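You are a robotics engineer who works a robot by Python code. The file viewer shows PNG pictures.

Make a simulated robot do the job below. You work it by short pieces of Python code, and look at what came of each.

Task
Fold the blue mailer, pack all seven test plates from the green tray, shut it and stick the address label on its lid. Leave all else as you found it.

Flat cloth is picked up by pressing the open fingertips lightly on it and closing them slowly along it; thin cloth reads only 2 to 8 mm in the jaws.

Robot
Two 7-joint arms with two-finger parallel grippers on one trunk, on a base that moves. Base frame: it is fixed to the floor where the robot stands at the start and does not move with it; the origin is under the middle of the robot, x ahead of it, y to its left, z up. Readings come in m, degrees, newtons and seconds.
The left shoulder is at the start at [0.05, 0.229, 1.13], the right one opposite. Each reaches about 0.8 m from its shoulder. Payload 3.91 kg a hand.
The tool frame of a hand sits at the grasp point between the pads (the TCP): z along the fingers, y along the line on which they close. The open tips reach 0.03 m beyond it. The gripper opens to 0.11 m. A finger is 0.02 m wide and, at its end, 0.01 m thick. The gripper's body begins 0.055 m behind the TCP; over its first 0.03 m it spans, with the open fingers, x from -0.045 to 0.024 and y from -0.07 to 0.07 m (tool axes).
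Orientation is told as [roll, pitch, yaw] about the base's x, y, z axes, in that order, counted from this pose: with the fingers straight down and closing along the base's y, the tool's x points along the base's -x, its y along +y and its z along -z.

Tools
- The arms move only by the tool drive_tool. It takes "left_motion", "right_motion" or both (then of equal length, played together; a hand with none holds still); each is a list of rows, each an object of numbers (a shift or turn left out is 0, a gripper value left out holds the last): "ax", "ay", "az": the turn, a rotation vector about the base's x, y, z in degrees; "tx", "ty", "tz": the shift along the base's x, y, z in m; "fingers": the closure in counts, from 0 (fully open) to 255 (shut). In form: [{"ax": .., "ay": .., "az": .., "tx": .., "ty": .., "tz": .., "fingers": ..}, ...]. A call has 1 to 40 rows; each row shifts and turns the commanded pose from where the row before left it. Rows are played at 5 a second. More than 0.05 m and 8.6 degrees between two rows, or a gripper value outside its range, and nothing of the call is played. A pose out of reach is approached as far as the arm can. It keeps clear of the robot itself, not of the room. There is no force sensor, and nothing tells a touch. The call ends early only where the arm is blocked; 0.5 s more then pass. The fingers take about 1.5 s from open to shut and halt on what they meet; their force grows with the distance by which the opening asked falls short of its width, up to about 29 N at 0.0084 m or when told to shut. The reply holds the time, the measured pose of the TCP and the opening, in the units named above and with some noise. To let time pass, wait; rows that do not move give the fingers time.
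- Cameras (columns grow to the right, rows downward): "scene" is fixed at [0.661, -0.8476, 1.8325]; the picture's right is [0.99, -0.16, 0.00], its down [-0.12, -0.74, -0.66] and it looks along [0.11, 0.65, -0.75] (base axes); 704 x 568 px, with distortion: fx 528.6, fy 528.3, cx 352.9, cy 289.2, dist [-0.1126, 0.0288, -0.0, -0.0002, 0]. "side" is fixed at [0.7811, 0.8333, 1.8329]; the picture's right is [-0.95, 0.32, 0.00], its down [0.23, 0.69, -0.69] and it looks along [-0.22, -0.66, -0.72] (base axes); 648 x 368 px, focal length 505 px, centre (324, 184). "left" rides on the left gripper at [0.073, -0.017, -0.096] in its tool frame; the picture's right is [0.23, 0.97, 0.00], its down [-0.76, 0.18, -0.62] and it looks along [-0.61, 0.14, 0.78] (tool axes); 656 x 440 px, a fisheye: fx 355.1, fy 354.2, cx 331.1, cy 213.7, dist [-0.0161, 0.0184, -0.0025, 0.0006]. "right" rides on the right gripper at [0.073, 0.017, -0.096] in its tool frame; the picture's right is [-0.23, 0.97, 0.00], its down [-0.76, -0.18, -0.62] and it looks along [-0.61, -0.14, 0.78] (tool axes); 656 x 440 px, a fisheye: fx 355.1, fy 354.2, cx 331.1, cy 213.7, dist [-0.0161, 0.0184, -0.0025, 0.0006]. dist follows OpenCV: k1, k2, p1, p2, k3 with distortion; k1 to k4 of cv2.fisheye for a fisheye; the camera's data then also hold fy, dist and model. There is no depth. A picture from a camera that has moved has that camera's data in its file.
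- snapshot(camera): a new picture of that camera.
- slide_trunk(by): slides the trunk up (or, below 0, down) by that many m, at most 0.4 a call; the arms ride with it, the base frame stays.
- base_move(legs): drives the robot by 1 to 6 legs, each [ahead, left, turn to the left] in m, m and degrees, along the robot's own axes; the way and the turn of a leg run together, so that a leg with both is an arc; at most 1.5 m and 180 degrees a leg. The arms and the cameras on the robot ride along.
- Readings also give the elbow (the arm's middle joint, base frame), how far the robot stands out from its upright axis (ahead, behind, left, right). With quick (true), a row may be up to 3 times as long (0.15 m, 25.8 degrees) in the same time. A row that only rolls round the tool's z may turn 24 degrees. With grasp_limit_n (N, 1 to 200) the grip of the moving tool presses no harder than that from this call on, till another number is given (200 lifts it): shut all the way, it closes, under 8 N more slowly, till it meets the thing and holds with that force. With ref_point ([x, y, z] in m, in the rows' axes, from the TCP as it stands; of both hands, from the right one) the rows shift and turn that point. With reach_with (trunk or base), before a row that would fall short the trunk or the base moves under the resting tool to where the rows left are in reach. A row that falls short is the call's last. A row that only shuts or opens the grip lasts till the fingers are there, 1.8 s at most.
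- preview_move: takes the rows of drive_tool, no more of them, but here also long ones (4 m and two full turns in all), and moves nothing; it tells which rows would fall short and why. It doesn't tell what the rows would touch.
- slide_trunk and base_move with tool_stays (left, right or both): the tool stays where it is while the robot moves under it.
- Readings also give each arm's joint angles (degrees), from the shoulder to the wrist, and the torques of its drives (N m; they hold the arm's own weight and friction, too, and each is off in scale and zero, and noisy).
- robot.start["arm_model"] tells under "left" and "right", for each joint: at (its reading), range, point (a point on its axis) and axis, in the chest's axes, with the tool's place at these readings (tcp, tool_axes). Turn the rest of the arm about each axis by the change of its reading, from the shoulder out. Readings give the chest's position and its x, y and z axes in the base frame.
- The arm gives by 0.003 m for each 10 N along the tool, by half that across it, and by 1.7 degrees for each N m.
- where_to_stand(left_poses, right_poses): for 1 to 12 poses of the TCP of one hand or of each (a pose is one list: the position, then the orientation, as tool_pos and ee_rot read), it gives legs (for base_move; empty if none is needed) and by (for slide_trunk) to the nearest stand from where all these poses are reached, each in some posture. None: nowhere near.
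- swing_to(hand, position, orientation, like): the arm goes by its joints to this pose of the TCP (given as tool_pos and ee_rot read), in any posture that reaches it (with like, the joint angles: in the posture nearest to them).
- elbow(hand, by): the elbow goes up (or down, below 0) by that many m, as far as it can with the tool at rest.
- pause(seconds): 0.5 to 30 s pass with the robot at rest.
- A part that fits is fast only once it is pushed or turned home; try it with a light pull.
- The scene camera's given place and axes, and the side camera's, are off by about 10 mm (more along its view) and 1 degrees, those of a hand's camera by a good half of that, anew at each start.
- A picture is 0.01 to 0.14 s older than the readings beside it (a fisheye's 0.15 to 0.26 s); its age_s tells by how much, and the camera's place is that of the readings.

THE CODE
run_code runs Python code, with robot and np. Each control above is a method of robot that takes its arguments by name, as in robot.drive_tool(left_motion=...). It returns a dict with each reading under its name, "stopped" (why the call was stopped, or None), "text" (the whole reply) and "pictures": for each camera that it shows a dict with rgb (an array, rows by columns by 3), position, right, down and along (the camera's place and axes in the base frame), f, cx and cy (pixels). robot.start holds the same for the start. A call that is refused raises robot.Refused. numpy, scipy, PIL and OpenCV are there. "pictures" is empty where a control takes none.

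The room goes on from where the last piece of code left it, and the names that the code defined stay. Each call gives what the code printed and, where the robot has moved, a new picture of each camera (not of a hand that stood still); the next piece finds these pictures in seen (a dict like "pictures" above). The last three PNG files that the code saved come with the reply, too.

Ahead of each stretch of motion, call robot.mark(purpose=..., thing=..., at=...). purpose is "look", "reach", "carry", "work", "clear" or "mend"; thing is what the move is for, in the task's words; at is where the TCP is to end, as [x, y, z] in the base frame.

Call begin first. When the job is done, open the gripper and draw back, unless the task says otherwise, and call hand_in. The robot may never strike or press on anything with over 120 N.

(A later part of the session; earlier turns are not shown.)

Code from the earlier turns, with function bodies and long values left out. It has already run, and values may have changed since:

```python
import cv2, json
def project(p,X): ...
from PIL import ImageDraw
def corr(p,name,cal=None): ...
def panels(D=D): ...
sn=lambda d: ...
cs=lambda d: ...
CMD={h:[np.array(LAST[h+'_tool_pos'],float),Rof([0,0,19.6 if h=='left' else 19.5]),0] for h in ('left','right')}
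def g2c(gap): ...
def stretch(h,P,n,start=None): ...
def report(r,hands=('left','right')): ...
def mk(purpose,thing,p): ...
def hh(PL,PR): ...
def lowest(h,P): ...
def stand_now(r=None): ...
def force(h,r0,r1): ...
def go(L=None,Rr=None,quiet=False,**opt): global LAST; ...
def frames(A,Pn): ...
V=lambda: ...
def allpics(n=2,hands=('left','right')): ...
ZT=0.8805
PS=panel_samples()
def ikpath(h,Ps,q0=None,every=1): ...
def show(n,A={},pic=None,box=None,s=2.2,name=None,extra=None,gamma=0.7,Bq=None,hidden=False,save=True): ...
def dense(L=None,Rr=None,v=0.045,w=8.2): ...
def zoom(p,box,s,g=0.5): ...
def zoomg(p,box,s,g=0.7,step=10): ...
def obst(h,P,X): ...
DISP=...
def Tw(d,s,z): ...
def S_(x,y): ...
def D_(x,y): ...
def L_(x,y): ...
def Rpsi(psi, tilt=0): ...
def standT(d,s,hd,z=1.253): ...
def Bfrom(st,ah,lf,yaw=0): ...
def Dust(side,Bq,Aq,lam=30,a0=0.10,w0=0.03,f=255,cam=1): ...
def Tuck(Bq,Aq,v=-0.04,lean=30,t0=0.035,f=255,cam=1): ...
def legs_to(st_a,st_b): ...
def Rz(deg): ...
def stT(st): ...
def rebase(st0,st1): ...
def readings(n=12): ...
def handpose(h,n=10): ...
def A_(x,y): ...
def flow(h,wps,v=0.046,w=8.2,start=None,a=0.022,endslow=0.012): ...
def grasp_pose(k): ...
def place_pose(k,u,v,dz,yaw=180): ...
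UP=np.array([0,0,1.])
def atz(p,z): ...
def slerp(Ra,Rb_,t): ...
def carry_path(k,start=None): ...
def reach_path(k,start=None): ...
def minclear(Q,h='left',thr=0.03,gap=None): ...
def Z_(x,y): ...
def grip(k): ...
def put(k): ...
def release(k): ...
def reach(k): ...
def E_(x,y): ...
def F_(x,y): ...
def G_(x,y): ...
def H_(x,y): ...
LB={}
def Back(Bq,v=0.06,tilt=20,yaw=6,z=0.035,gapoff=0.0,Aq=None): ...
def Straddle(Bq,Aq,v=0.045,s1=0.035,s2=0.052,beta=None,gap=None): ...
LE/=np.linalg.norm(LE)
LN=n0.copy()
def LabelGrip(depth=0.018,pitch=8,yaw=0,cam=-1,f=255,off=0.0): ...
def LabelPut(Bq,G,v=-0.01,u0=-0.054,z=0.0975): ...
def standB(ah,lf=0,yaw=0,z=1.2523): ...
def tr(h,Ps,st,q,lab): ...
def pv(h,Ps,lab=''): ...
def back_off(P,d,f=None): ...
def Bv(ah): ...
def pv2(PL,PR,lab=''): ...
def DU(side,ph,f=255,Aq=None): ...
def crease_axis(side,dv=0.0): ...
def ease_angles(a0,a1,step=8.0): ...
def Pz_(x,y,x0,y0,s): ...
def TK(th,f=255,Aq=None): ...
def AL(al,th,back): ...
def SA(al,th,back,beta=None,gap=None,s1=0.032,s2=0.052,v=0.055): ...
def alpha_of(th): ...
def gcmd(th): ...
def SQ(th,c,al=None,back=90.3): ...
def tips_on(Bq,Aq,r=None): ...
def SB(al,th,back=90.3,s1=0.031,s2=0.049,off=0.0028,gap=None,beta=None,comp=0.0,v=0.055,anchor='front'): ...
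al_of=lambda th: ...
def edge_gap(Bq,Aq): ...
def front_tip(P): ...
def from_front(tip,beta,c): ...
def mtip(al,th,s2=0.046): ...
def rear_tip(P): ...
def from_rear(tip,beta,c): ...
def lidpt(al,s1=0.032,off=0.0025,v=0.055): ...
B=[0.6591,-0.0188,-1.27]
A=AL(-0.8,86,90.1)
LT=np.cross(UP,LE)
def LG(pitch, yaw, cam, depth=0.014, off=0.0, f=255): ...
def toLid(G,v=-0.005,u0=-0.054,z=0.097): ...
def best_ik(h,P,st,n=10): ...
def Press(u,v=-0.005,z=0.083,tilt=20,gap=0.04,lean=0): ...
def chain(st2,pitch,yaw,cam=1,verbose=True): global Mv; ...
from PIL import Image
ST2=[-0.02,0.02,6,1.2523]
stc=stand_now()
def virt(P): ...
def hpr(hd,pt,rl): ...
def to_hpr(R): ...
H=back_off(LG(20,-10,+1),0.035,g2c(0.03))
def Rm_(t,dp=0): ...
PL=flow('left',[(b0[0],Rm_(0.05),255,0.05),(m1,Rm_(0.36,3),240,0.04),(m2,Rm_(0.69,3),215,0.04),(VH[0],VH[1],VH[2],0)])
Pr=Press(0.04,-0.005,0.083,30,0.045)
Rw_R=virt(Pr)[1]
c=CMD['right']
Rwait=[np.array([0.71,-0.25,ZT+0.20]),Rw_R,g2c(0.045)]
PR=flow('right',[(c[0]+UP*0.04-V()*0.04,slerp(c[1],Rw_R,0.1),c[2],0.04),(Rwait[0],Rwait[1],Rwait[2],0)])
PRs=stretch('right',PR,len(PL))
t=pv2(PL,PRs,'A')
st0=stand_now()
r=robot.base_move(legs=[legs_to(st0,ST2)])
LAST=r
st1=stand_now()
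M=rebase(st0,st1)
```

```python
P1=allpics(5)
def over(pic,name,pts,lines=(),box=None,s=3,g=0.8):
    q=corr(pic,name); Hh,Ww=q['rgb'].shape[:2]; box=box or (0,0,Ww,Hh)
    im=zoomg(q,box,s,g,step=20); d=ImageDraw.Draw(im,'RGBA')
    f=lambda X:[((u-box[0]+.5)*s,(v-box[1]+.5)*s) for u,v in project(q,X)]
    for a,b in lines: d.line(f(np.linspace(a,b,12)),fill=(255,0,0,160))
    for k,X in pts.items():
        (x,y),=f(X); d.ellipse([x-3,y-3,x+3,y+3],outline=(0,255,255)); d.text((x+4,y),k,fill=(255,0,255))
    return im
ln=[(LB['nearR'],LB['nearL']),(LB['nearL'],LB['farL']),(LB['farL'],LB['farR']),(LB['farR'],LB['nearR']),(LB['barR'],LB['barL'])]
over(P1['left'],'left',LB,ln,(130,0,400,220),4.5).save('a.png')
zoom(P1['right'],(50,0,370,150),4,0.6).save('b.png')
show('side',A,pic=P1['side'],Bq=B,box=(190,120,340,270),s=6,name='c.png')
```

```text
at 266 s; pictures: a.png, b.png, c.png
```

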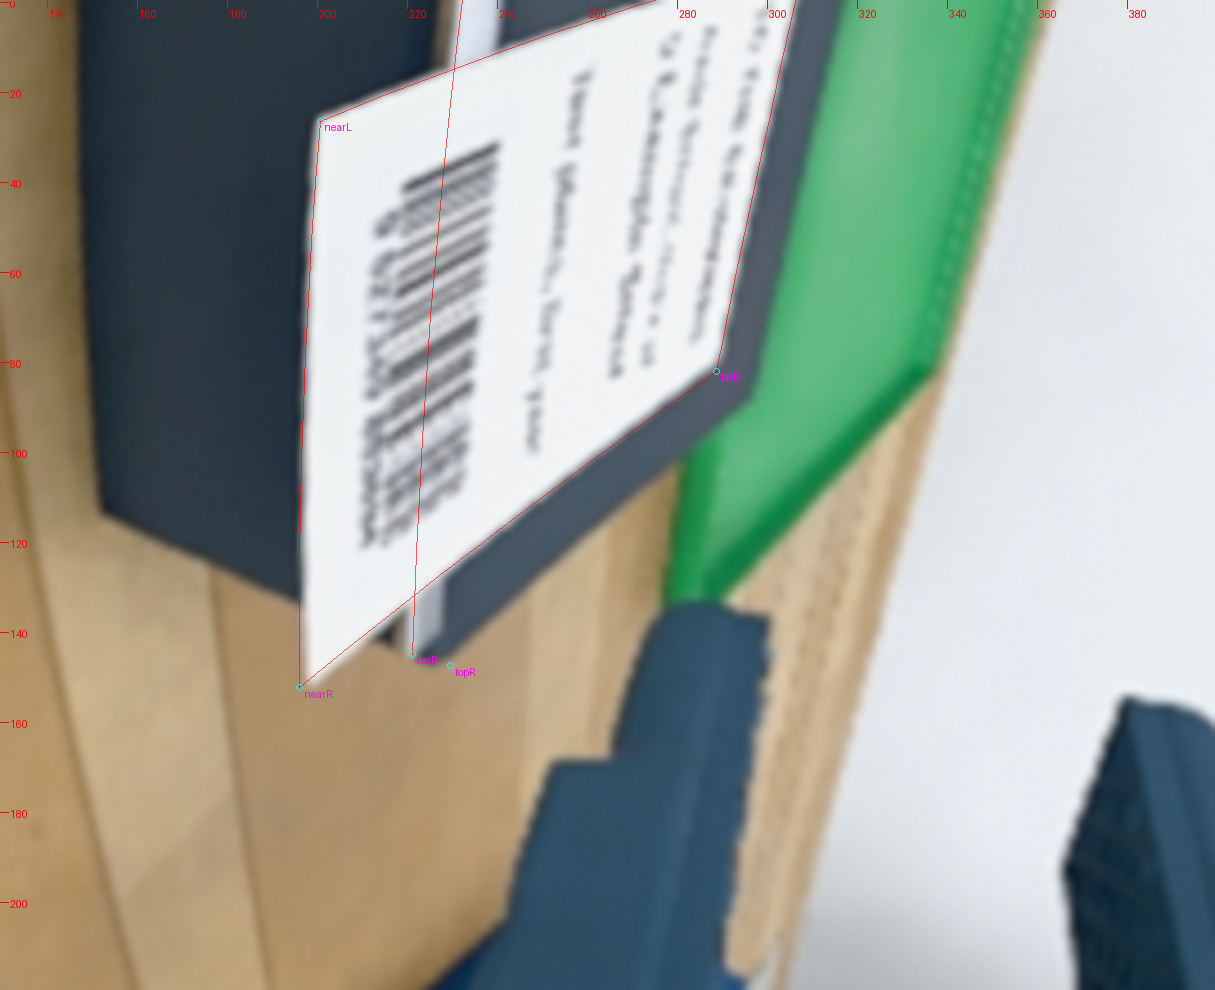

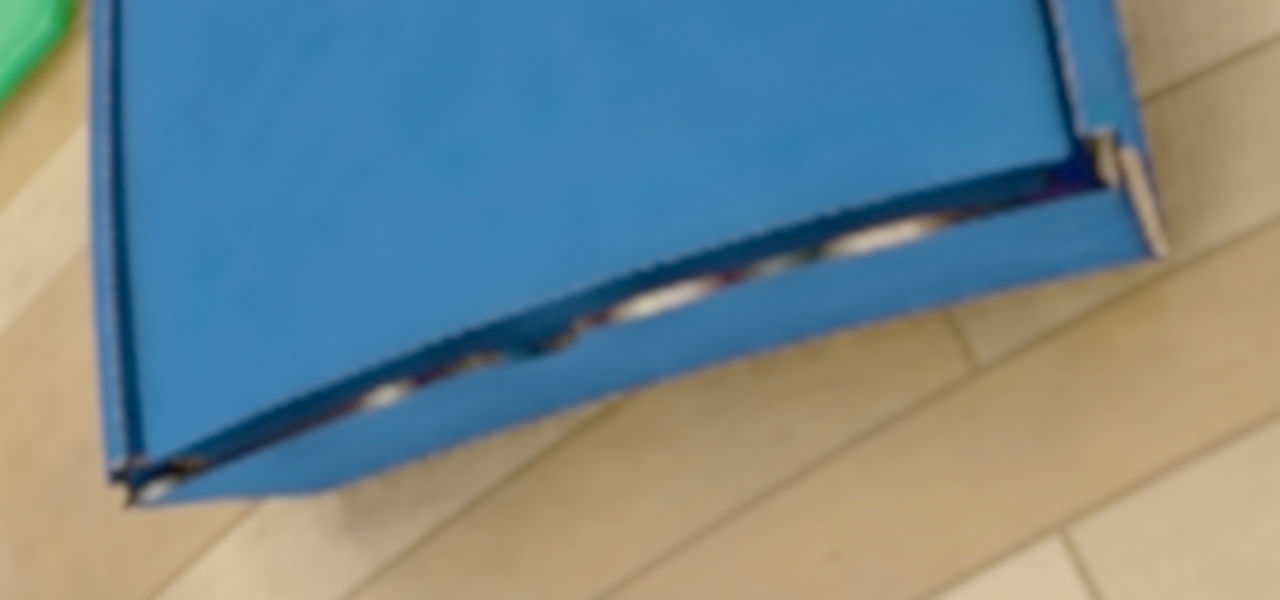

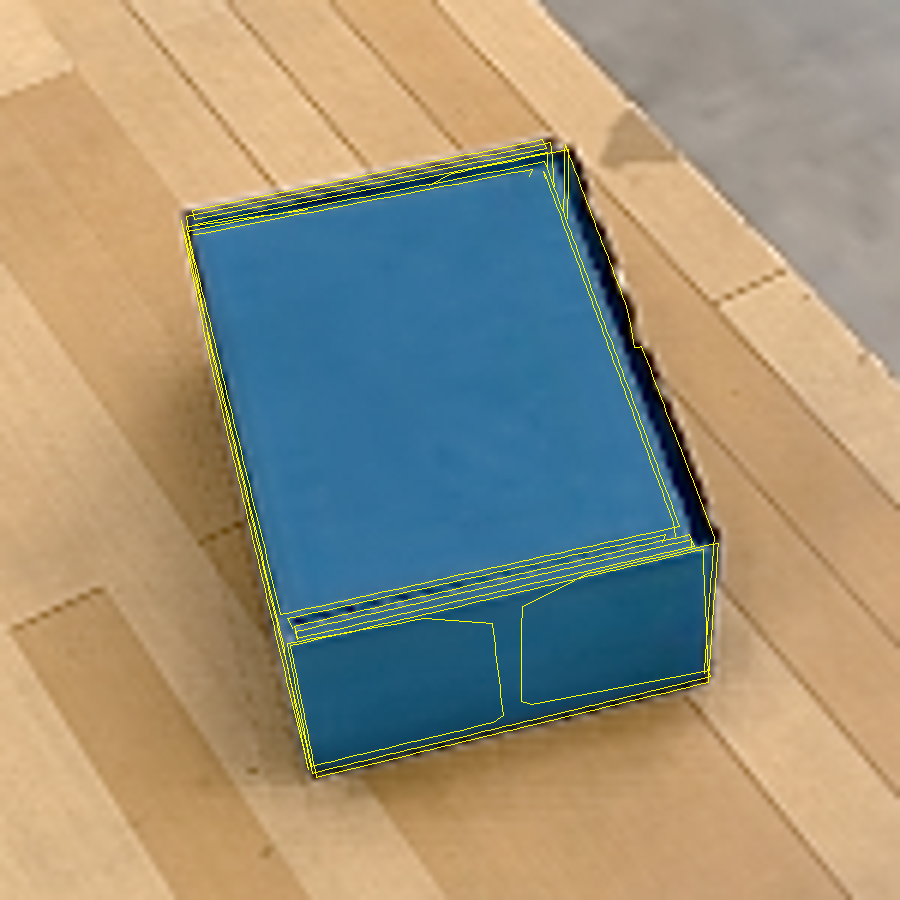

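```python
G=LG(10,-10,+1,depth=0.017,f=g2c(0.03))
pre=back_off(G,0.036)
PL=flow('left',[(pre[0],G[1],G[2],0.02),(G[0],G[1],G[2],0)],v=0.03,endslow=0.008)
labpts=np.array([LN+LE*a+LT*b for a in np.arange(0,0.115,0.003) for b in np.arange(-0.039,0.04,0.003)])
for p in PL: print(((p[0]+p[1][:,2]*0.03-LN)@np.array([LE,LT,UP]).T).round(4),obst('left',p,labpts),obst('left',p,DISP[(DISP-LN)@LE>0.022]),lowest('left',p))
t=pv2(PL,[CMD['right']],'grasp')
assert t.startswith('every')
mk('reach','address label',G[0])
r=go(*dense(PL))
P2=allpics(4,('left',))
over(P2['left'],'left',LB,ln,(200,0,470,240),4).save('a.png')
zoom(P2['side'],(320,240,480,368),6,0.8).save('b.png')
```

```text
[-0.0168  0.0058  0.0608] ('f-', 0.043) ('f-', 0.064) ('body', np.float64(0.0919))
[-0.0173  0.006   0.033 ] ('f-', 0.023) ('f-', 0.052) ('body', np.float64(0.058))
[-0.0106  0.0049  0.0077] ('f-', 0.014) ('f+', 0.042) ('body', np.float64(0.0276))
[0.0079 0.0016 0.0016] ('f-', 0.012) ('f+', 0.024) ('body', np.float64(0.0209))
[0.017 0.    0.   ] ('f-', 0.012) ('f+', 0.017) ('body', np.float64(0.0193))
grasp 5 every row is in reach
t 267.6
 left  tcpB [-0.2138  0.3799  0.079 ] err(mm) [ 2.4  0.9 -0.6] rot [ 0.1 -0.4  0.1] gap 0.03 q [32, 65, -73, 110, -48, -46, 28] tq [7.94, 8.04, 6.34, 3.89, -0.5, -0.34, -0.06]
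 right tcpB [-0.1918 -0.1186  0.1996] err(mm) [-0.2 -0.1 -0.4] rot [0.2 0.1 0. ] gap 0.0455 q [82, 54, -82, 125, -122, 87, 77] tq [11.82, 0.31, 5.74, 0.23, -0.5, -0.08, -0.02]
at 268 s; pictures: scene, left, side, a.png, b.png
```

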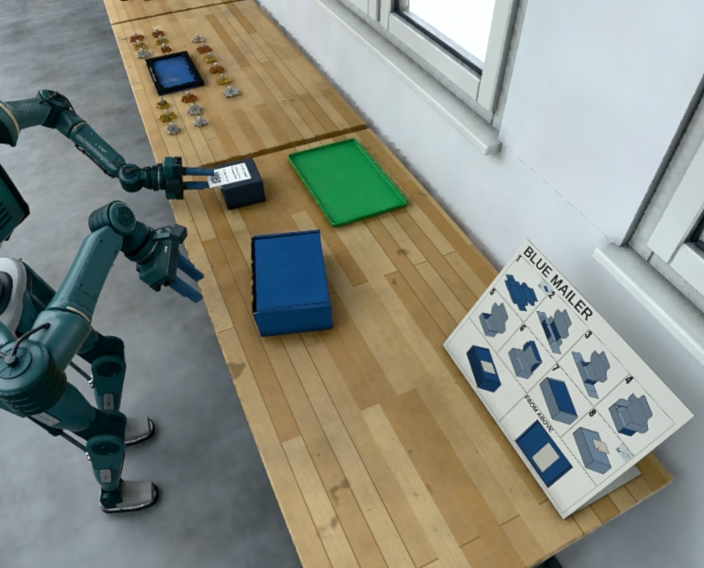

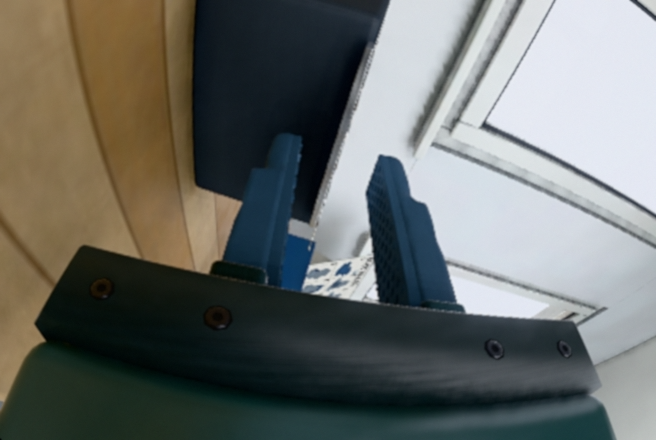

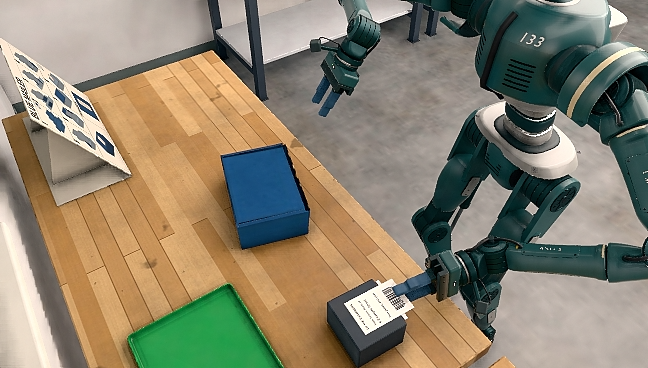

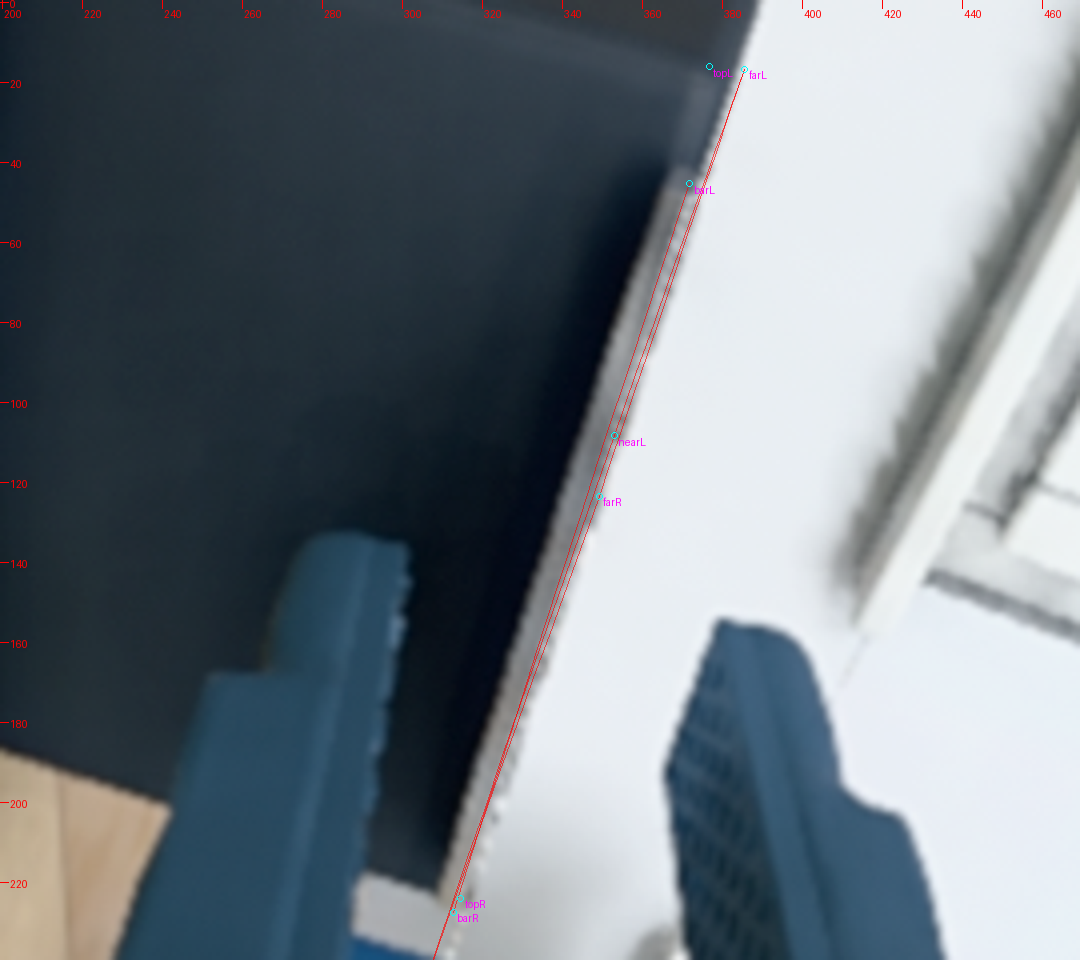

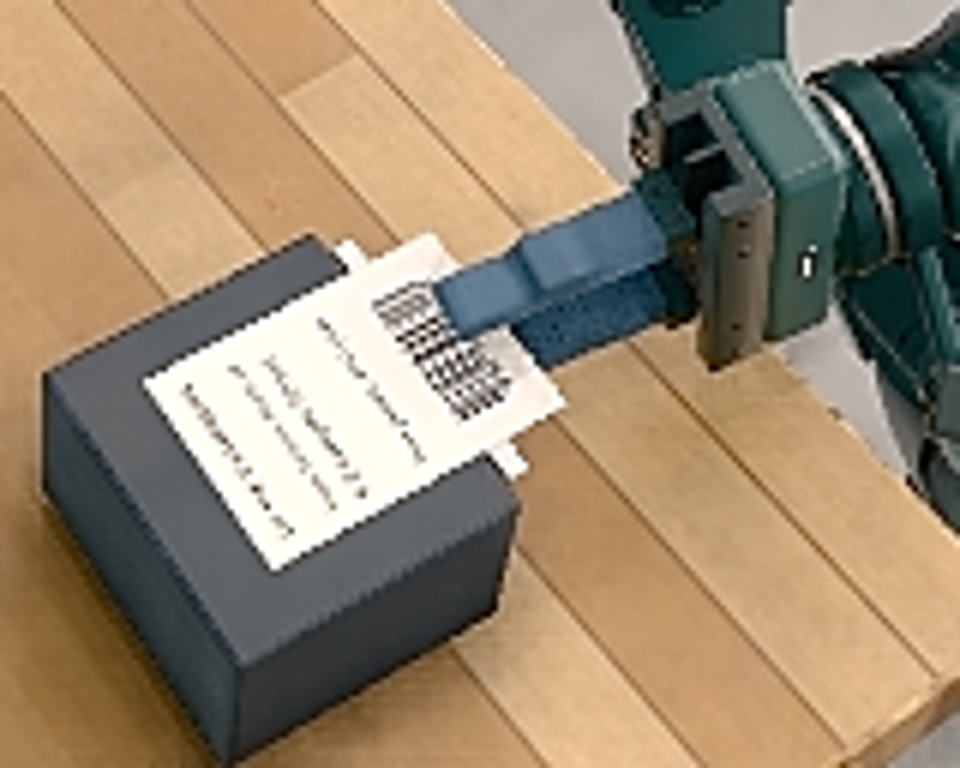

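```python
rG0=LAST
mk('work','address label',G[0]+UP*0.03)
G1=[G[0]+UP*0.001,G[1],255]
r=go([[G[0],G[1],255]]); rG1=r
print(force('left',rG0,r))
def peel(pitch,up,fwd):
    P=LG(pitch,-10,+1,depth=0.017); P[0]=P[0]+UP*up+LE*fwd; return P
PL=[peel(11,0.002,0),peel(13,0.006,0.0005),peel(15.5,0.012,0.0015),peel(18,0.018,0.003),peel(20,0.024,0.004)]
r=go(PL); print(force('left',rG1,r))
P3=allpics(4,('left',))
over(P3['left'],'left',LB,ln,(130,0,470,260),3).save('a.png')
zoom(P3['side'],(320,240,480,368),6,0.8).save('b.png')
zoom(P3['scene'],(160,130,290,230),7,0.8).save('c.png')
```

```text
t 268.3
 left  tcpB [-0.2144  0.3789  0.0843] err(mm) [1.8 0.  4.7] rot [ 0.3 -1.4  0.1] gap 0.0006 q [32, 65, -73, 110, -49, -46, 28] tq [3.85, 6.54, 3.88, 2.28, 0.48, 0.49, 0.13]
 right tcpB [-0.1925 -0.1178  0.2004] err(mm) [-0.9  0.7  0.4] rot [ 0.2  0.1 -0.1] gap 0.0455 q [82, 54, -82, 125, -122, 87, 77] tq [11.32, 0.36, 5.44, 0.06, -0.59, -0.1, -0.02]
[-2.8  0.5  7.9]
t 269.7
 left  tcpB [-0.2089  0.3806  0.1123] err(mm) [2.  0.4 3.7] rot [ 0.3 -1.5  0.1] gap 0.0 q [41, 69, -74, 117, -23, -42, 12] tq [5.71, 7.4, 4.53, 2.8, 0.25, 0.21, 0.02]
 right tcpB [-0.192  -0.1176  0.2   ] err(mm) [-0.4  0.9  0. ] rot [0.2 0.1 0. ] gap 0.0455 q [82, 54, -82, 125, -122, 87, 77] tq [12.0, 0.43, 5.76, 0.04, -0.48, -0.07, -0.02]
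[ 2.3 -0.8 -3. ]
at 270 s; pictures: scene, left, side, a.png, b.png, c.png
```

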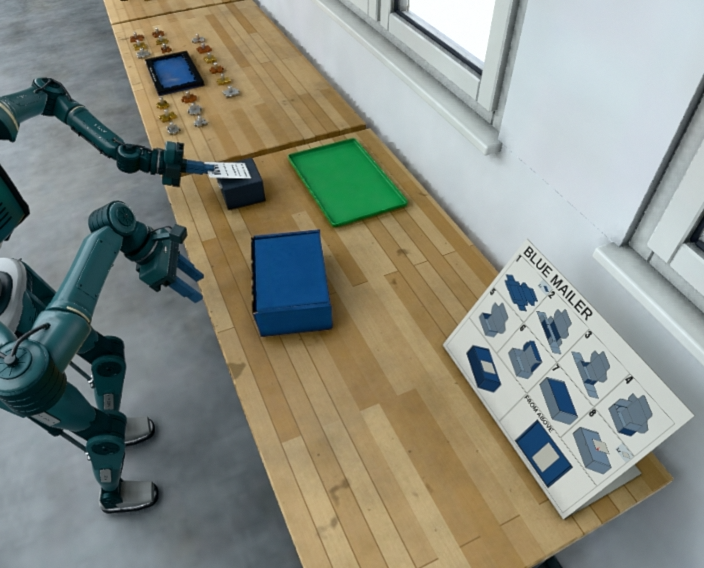

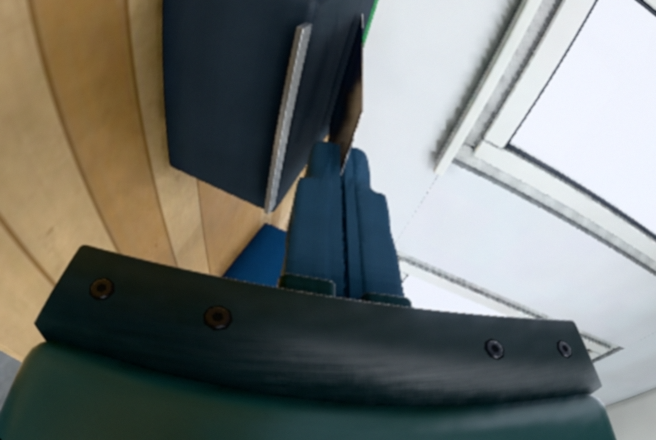

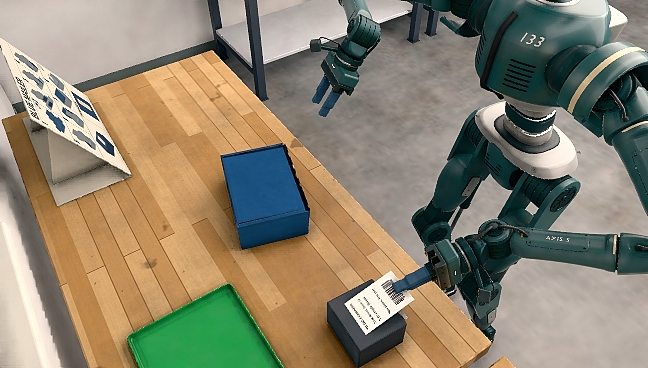

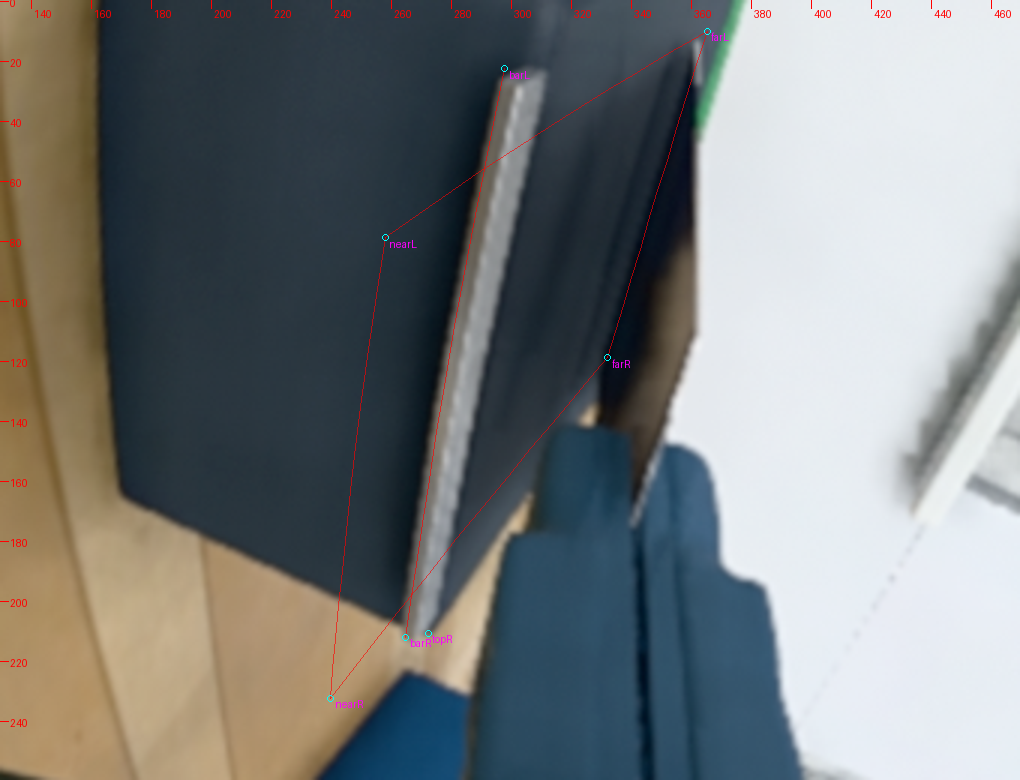

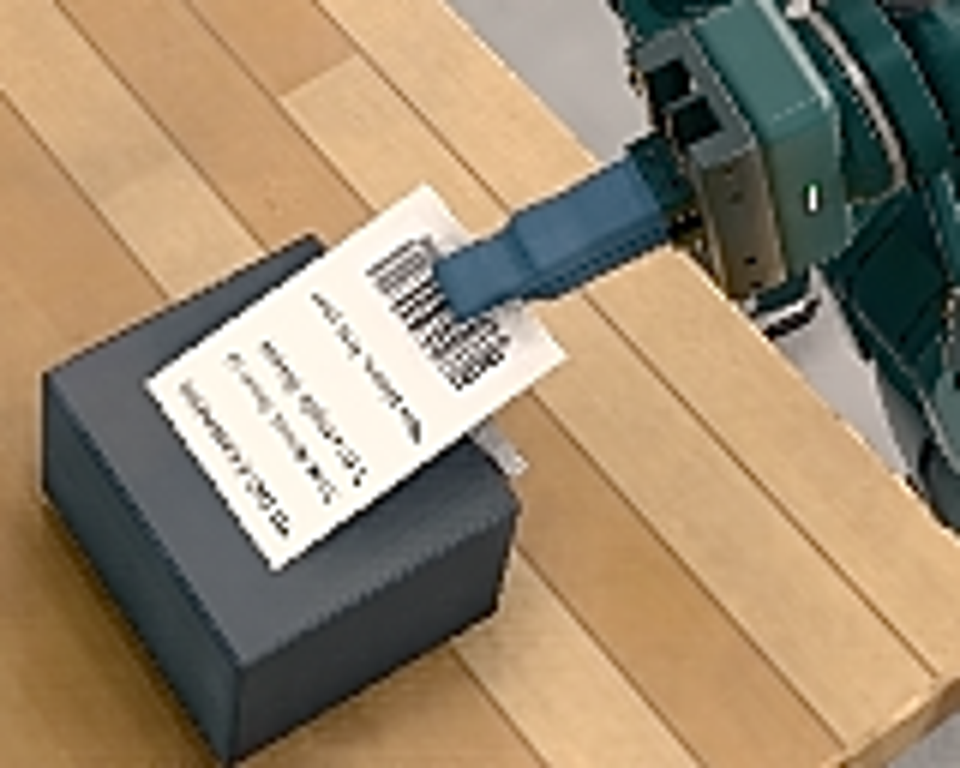

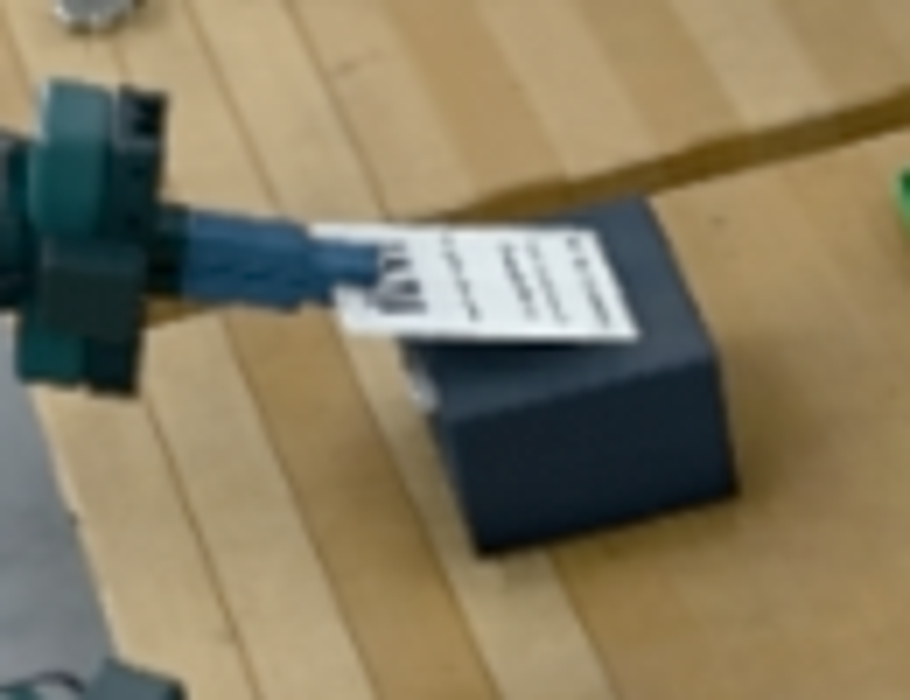

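```python
rG2=LAST
mk('work','address label',peel(17,0.038,0.004)[0])
PL=[peel(19.3,0.028,0.004),peel(18.3,0.033,0.004),peel(17,0.038,0.004)]
r=go(PL); print(force('left',rG2,r))
P4=allpics(4,('left',))
zoom(P4['left'],(130,0,470,260),3,0.6).save('a.png')
zoom(P4['side'],(320,240,480,368),6,0.8).save('b.png')
zoom(P4['scene'],(160,130,290,230),7,0.8).save('c.png')
```

```text
t 270.6
 left  tcpB [-0.2109  0.381   0.1217] err(mm) [0.5 1.  0.6] rot [ 0.1 -0.1  0.1] gap 0.0 q [40, 70, -73, 118, -24, -43, 13] tq [7.91, 7.54, 6.89, 3.38, -0.5, 0.03, 0.02]
 right tcpB [-0.1915 -0.1191  0.1993] err(mm) [ 0.2 -0.6 -0.7] rot [0.2 0.1 0. ] gap 0.0455 q [82, 54, -82, 125, -122, 87, 77] tq [11.74, 0.47, 5.79, 0.06, -0.51, -0.06, 0.0]
[-0.8 -0.1 -4.8]
at 271 s; pictures: scene, left, side, a.png, b.png, c.png
```

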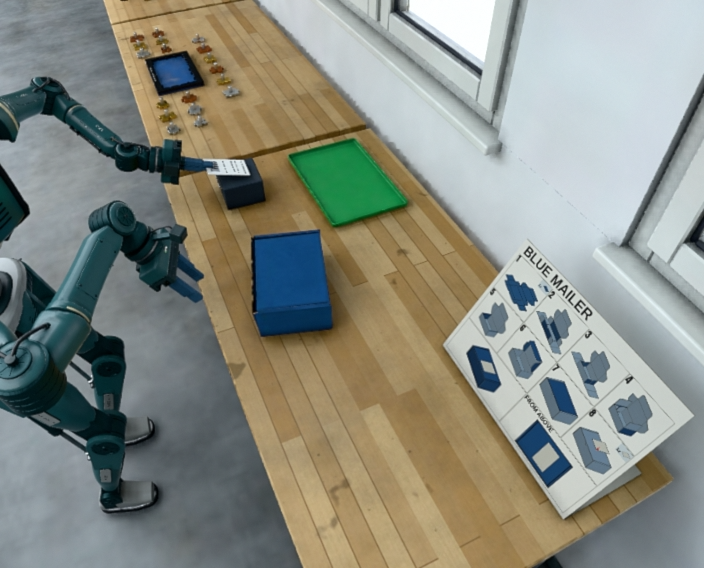

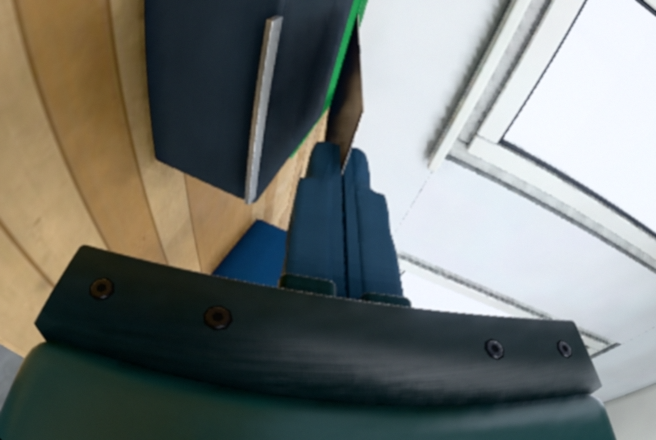

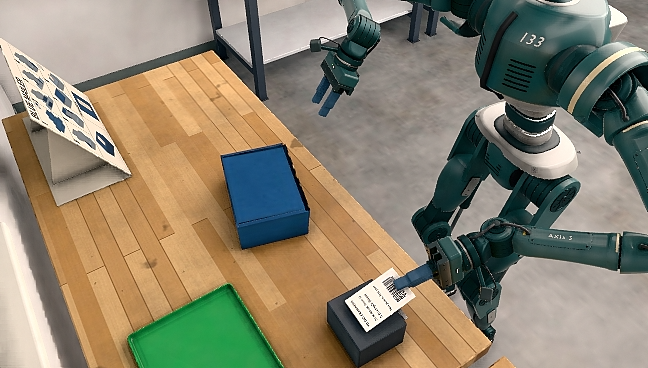

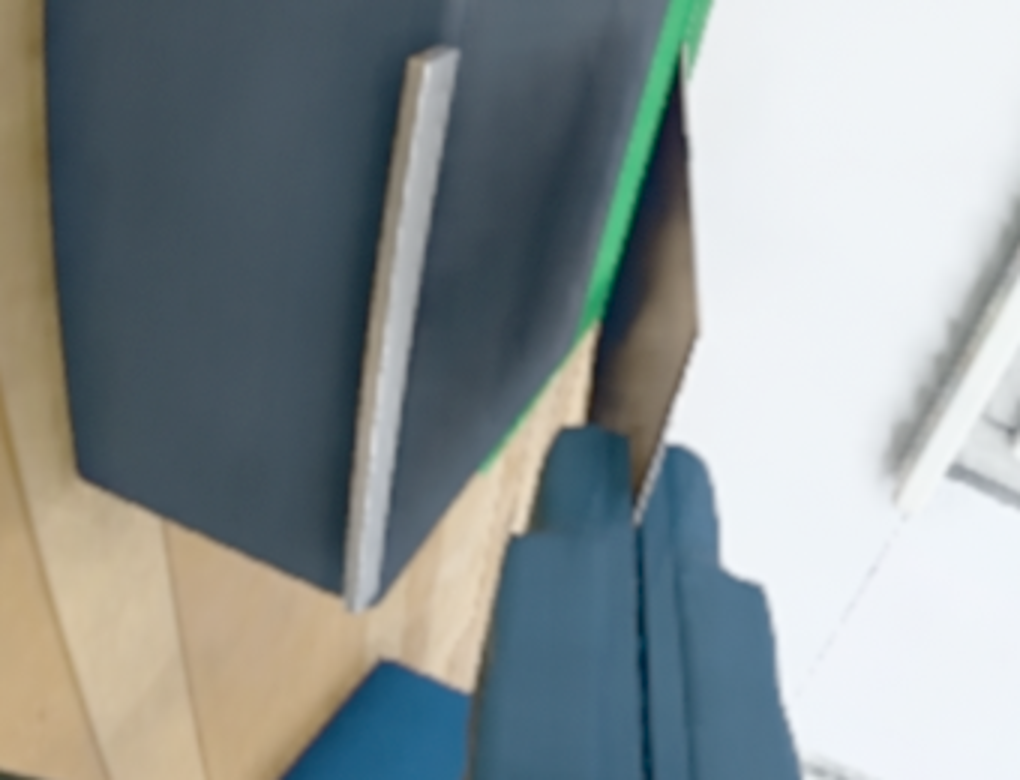

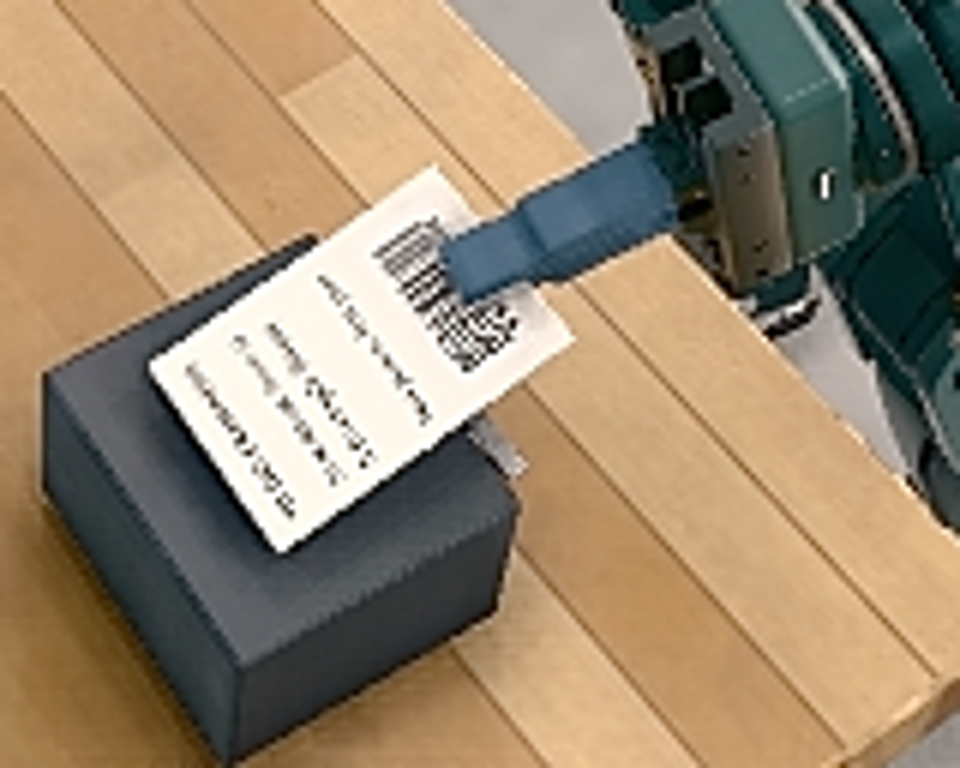

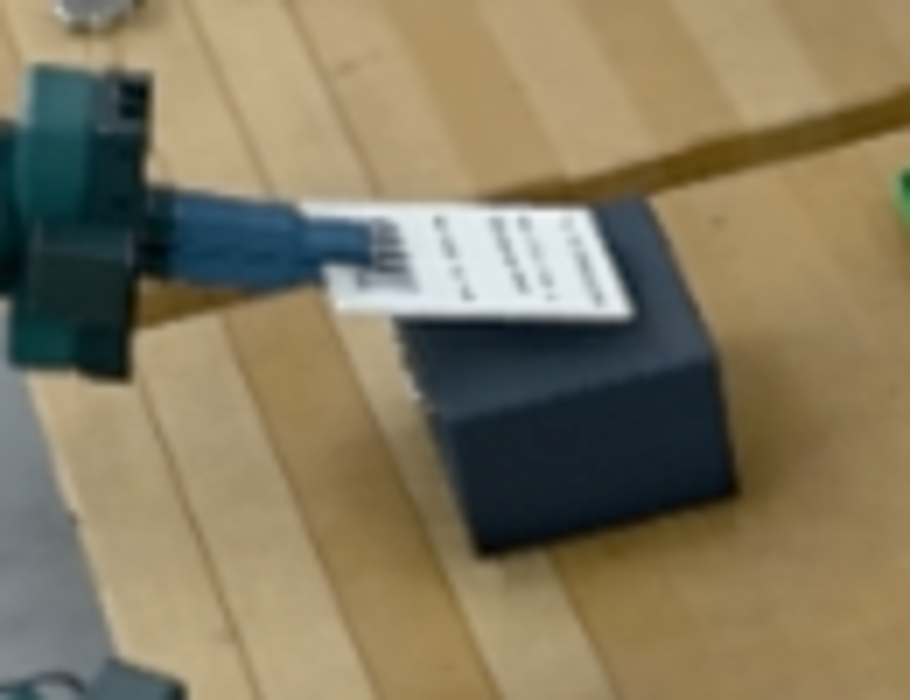

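```python
from scipy.optimize import least_squares
def zp(x,y,off,s): return np.array([off[0]+x/s-0.5,off[1]+y/s-0.5])
obs=[('side','farR',zp(148,367,(320,240),6)),('side','farL',zp(281,553,(320,240),6)),('side','nearR',zp(436,165,(320,240),6)),('side','nearL',zp(575,339,(320,240),6)),
('scene','farL',zp(592,208,(160,130),7)),('scene','farR',zp(635,321,(160,130),7)),('scene','nearR',zp(337,311,(160,130),7)),('scene','nearL',zp(298,202,(160,130),7)),
('left','farL',zp(686,45,(130,0),3)),('left','nearL',zp(699,333,(130,0),3)),('left','farR',zp(589,414,(130,0),3))]
LC={'nearR':(0,-1),'nearL':(0,1),'farL':(1,1),'farR':(1,-1)}
Pc=CMD['left']
def lab_corners(P,x):
    # x: depth, side offset, yaw, length, width ; label in the jaws' mid plane
    z=P[1][:,2]; xx=P[1][:,0]; e=z*cs(x[2])+xx*sn(x[2]); t=-z*sn(x[2])+xx*cs(x[2]); tip=P[0]+z*0.03
    o=tip-e*x[0]+t*x[1]
    return {k:o+e*a*x[3]+t*b*x[4]/2 for k,(a,b) in LC.items()}
def res(x):
    C=lab_corners(Pc,x); out=[]
    for cam,k,uv in obs: out+=list((project(corr(P4[cam],cam),C[k])[0]-uv)*(0.4 if cam=='left' else 1))
    return np.array(out)
s_=least_squares(res,[0.019,0,10,0.1145,0.078],x_scale=[.001,.001,1,.001,.001]); XL=s_.x; print(XL.round(4),res(XL).round(1))
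# the sheet, from all pictures that show it well
zoom(P1['scene'],(440,380,640,500),6,0.9).save('a.png')
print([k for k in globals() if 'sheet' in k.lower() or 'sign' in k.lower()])
import os; print([f for f in os.listdir('.') if 'sh' in f or 'sign' in f][:40])
```

```text
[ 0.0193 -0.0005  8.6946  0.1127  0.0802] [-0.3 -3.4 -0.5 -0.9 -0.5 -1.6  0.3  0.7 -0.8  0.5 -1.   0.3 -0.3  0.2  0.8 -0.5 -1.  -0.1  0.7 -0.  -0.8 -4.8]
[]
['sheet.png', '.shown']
at 271 s; pictures: a.png
```

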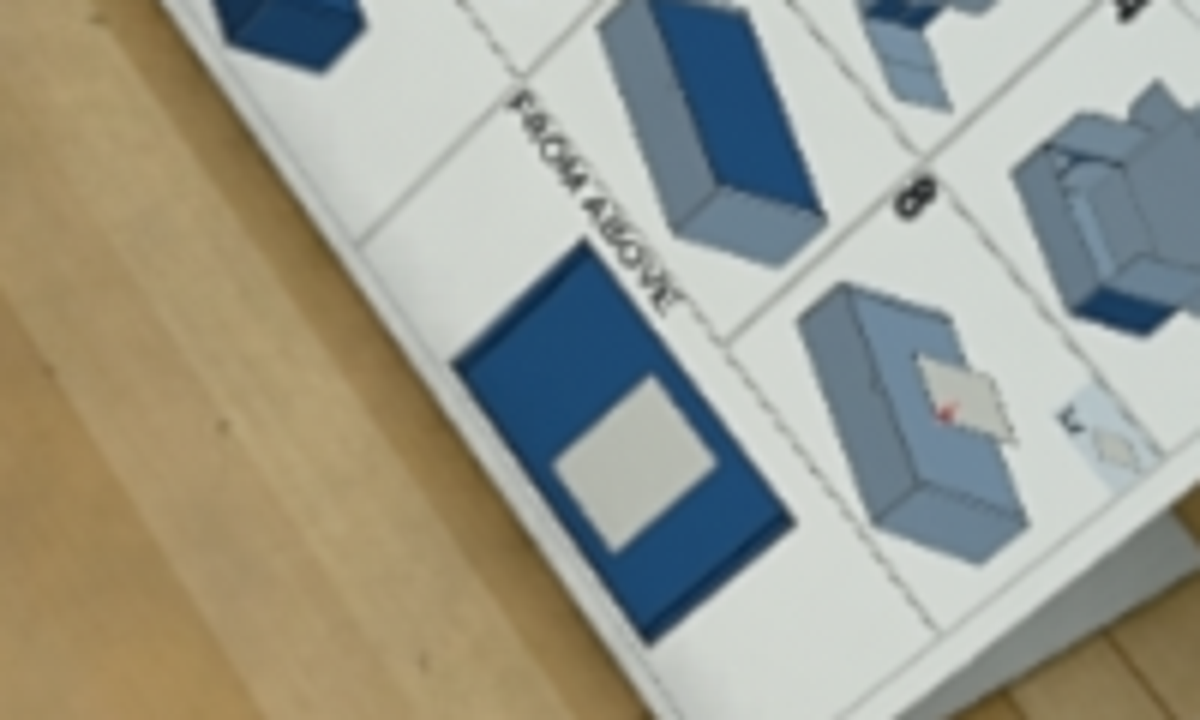

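```python
src=np.float32([(586,240),(797,522),(650,648),(452,365)]); dst=np.float32([(0.081,0.122),(0.081,-0.122),(-0.081,-0.122),(-0.081,0.122)])
Hm=cv2.getPerspectiveTransform(src,dst)
lc=cv2.perspectiveTransform(np.float32([[(652,374),(718,464),(615,553),(552,465)]]),Hm)[0]; print(lc.round(4),lc.mean(0))
im=np.array(Image.open('a.png'))
S=np.array([[0,-3000,500],[-3000,0,400],[0,0,1.]])
Image.fromarray(cv2.warpPerspective(im,S@Hm,(1000,800),flags=cv2.INTER_CUBIC)).save('b.png')
zoom(P4['left'],(280,0,400,200),6,0.4).save('c.png')
```

```text
[[ 0.0577  0.0185]
 [ 0.0572 -0.0584]
 [-0.0585 -0.0577]
 [-0.0591  0.018 ]] [-0.0007 -0.0199]
at 271 s; pictures: b.png, c.png
```

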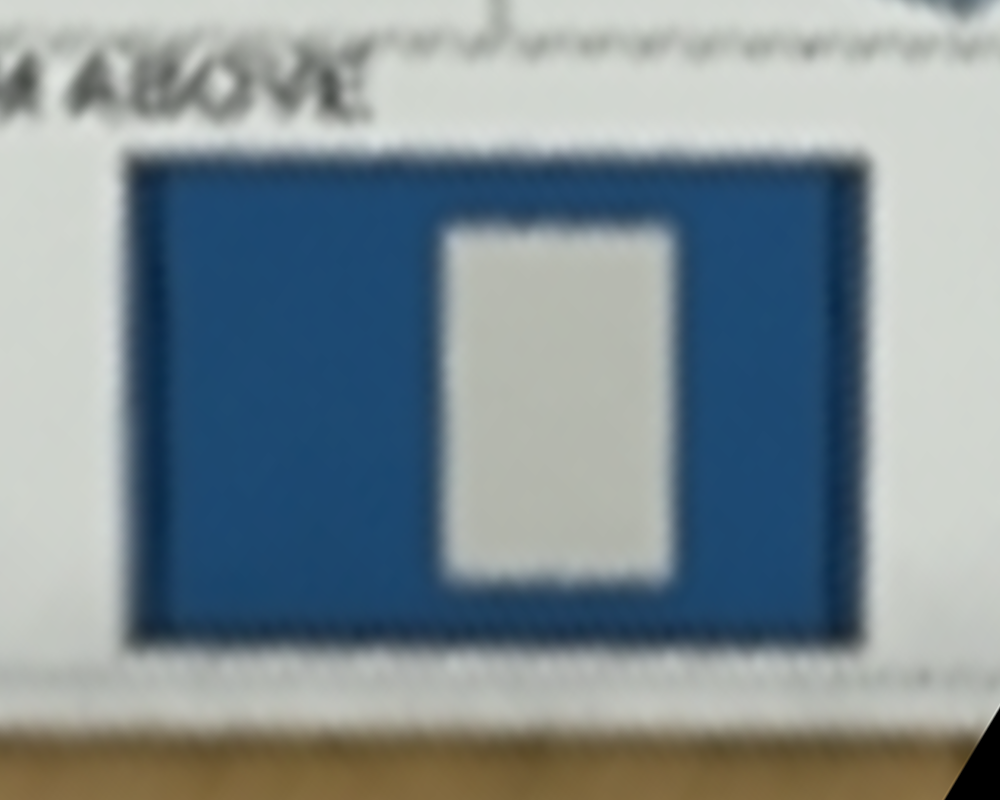

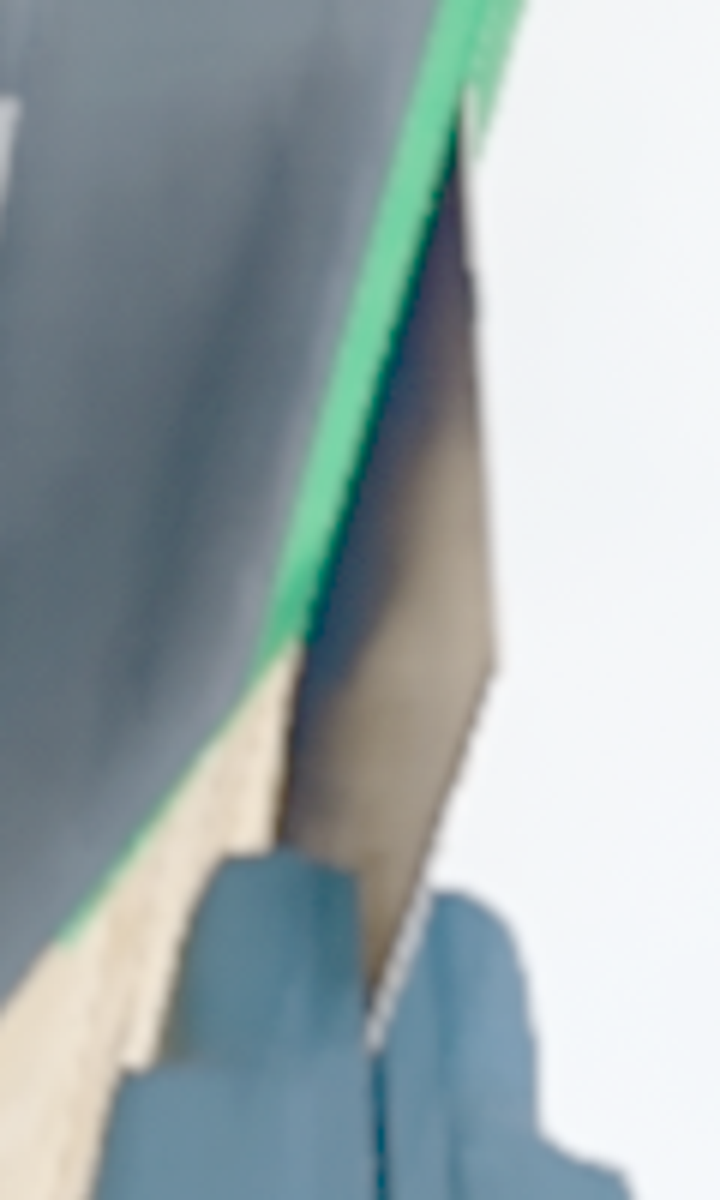

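```python
obs[-1]=('left','farR',zp(300,637,(280,0),6))
s_=least_squares(res,[0.019,0,10,0.1145,0.078],x_scale=[.001,.001,1,.001,.001]); XL=s_.x; print(XL.round(4),res(XL).round(1))
T=frames(A,panels())
for n,Q in PS.items():
    X=(Q@(T[n]).T)[:,:3]; print(n,X.min(0).round(4),X.max(0).round(4))
```

```text
[ 0.0181  0.0022 10.2185  0.1145  0.0738] [ 0.3  1.1 -0.8  0.5  0.1  1.  -0.   0.4 -0.3  0.2 -0.2 -1.4  0.2 -0.9  0.8 -0.3 -0.7 -1.6  0.3  1.  -1.   2.6]
base [-0.0795 -0.1205  0.    ] [0.0795 0.1205 0.    ]
front [-0.0856 -0.117  -0.    ] [-0.0795  0.117   0.0798]
back [ 0.0794 -0.117  -0.    ] [0.0795 0.117  0.081 ]
lid [-0.0731 -0.108   0.0789] [0.0794 0.108  0.081 ]
tuck [-0.0774 -0.104   0.0025] [-0.0731  0.104   0.0789]
feL [-0.0855  0.117   0.003 ] [-0.0042  0.117   0.0778]
beL [0.0034 0.117  0.0029] [0.0795 0.117  0.078 ]
duL [-0.0671  0.108   0.0053] [0.0774 0.1106 0.081 ]
outL [-0.0785  0.1205 -0.    ] [0.0785 0.1205 0.0805]
ridL [-0.0755  0.1145  0.0805] [0.0755 0.1205 0.0805]
inL [-0.0755  0.1145  0.001 ] [0.0755 0.1145 0.0805]
feR [-0.0855 -0.117   0.003 ] [-0.0042 -0.117   0.0778]
beR [ 0.0034 -0.117   0.0029] [ 0.0795 -0.117   0.078 ]
duR [-0.0671 -0.1106  0.0053] [ 0.0774 -0.108   0.081 ]
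outR [-0.0785 -0.1205 -0.    ] [ 0.0785 -0.1205  0.0805]
ridR [-0.0755 -0.1205  0.0805] [ 0.0755 -0.1145  0.0805]
inR [-0.0755 -0.1145  0.001 ] [ 0.0755 -0.1145  0.0805]
at 271 s; pictures: none, as the robot has not moved
```

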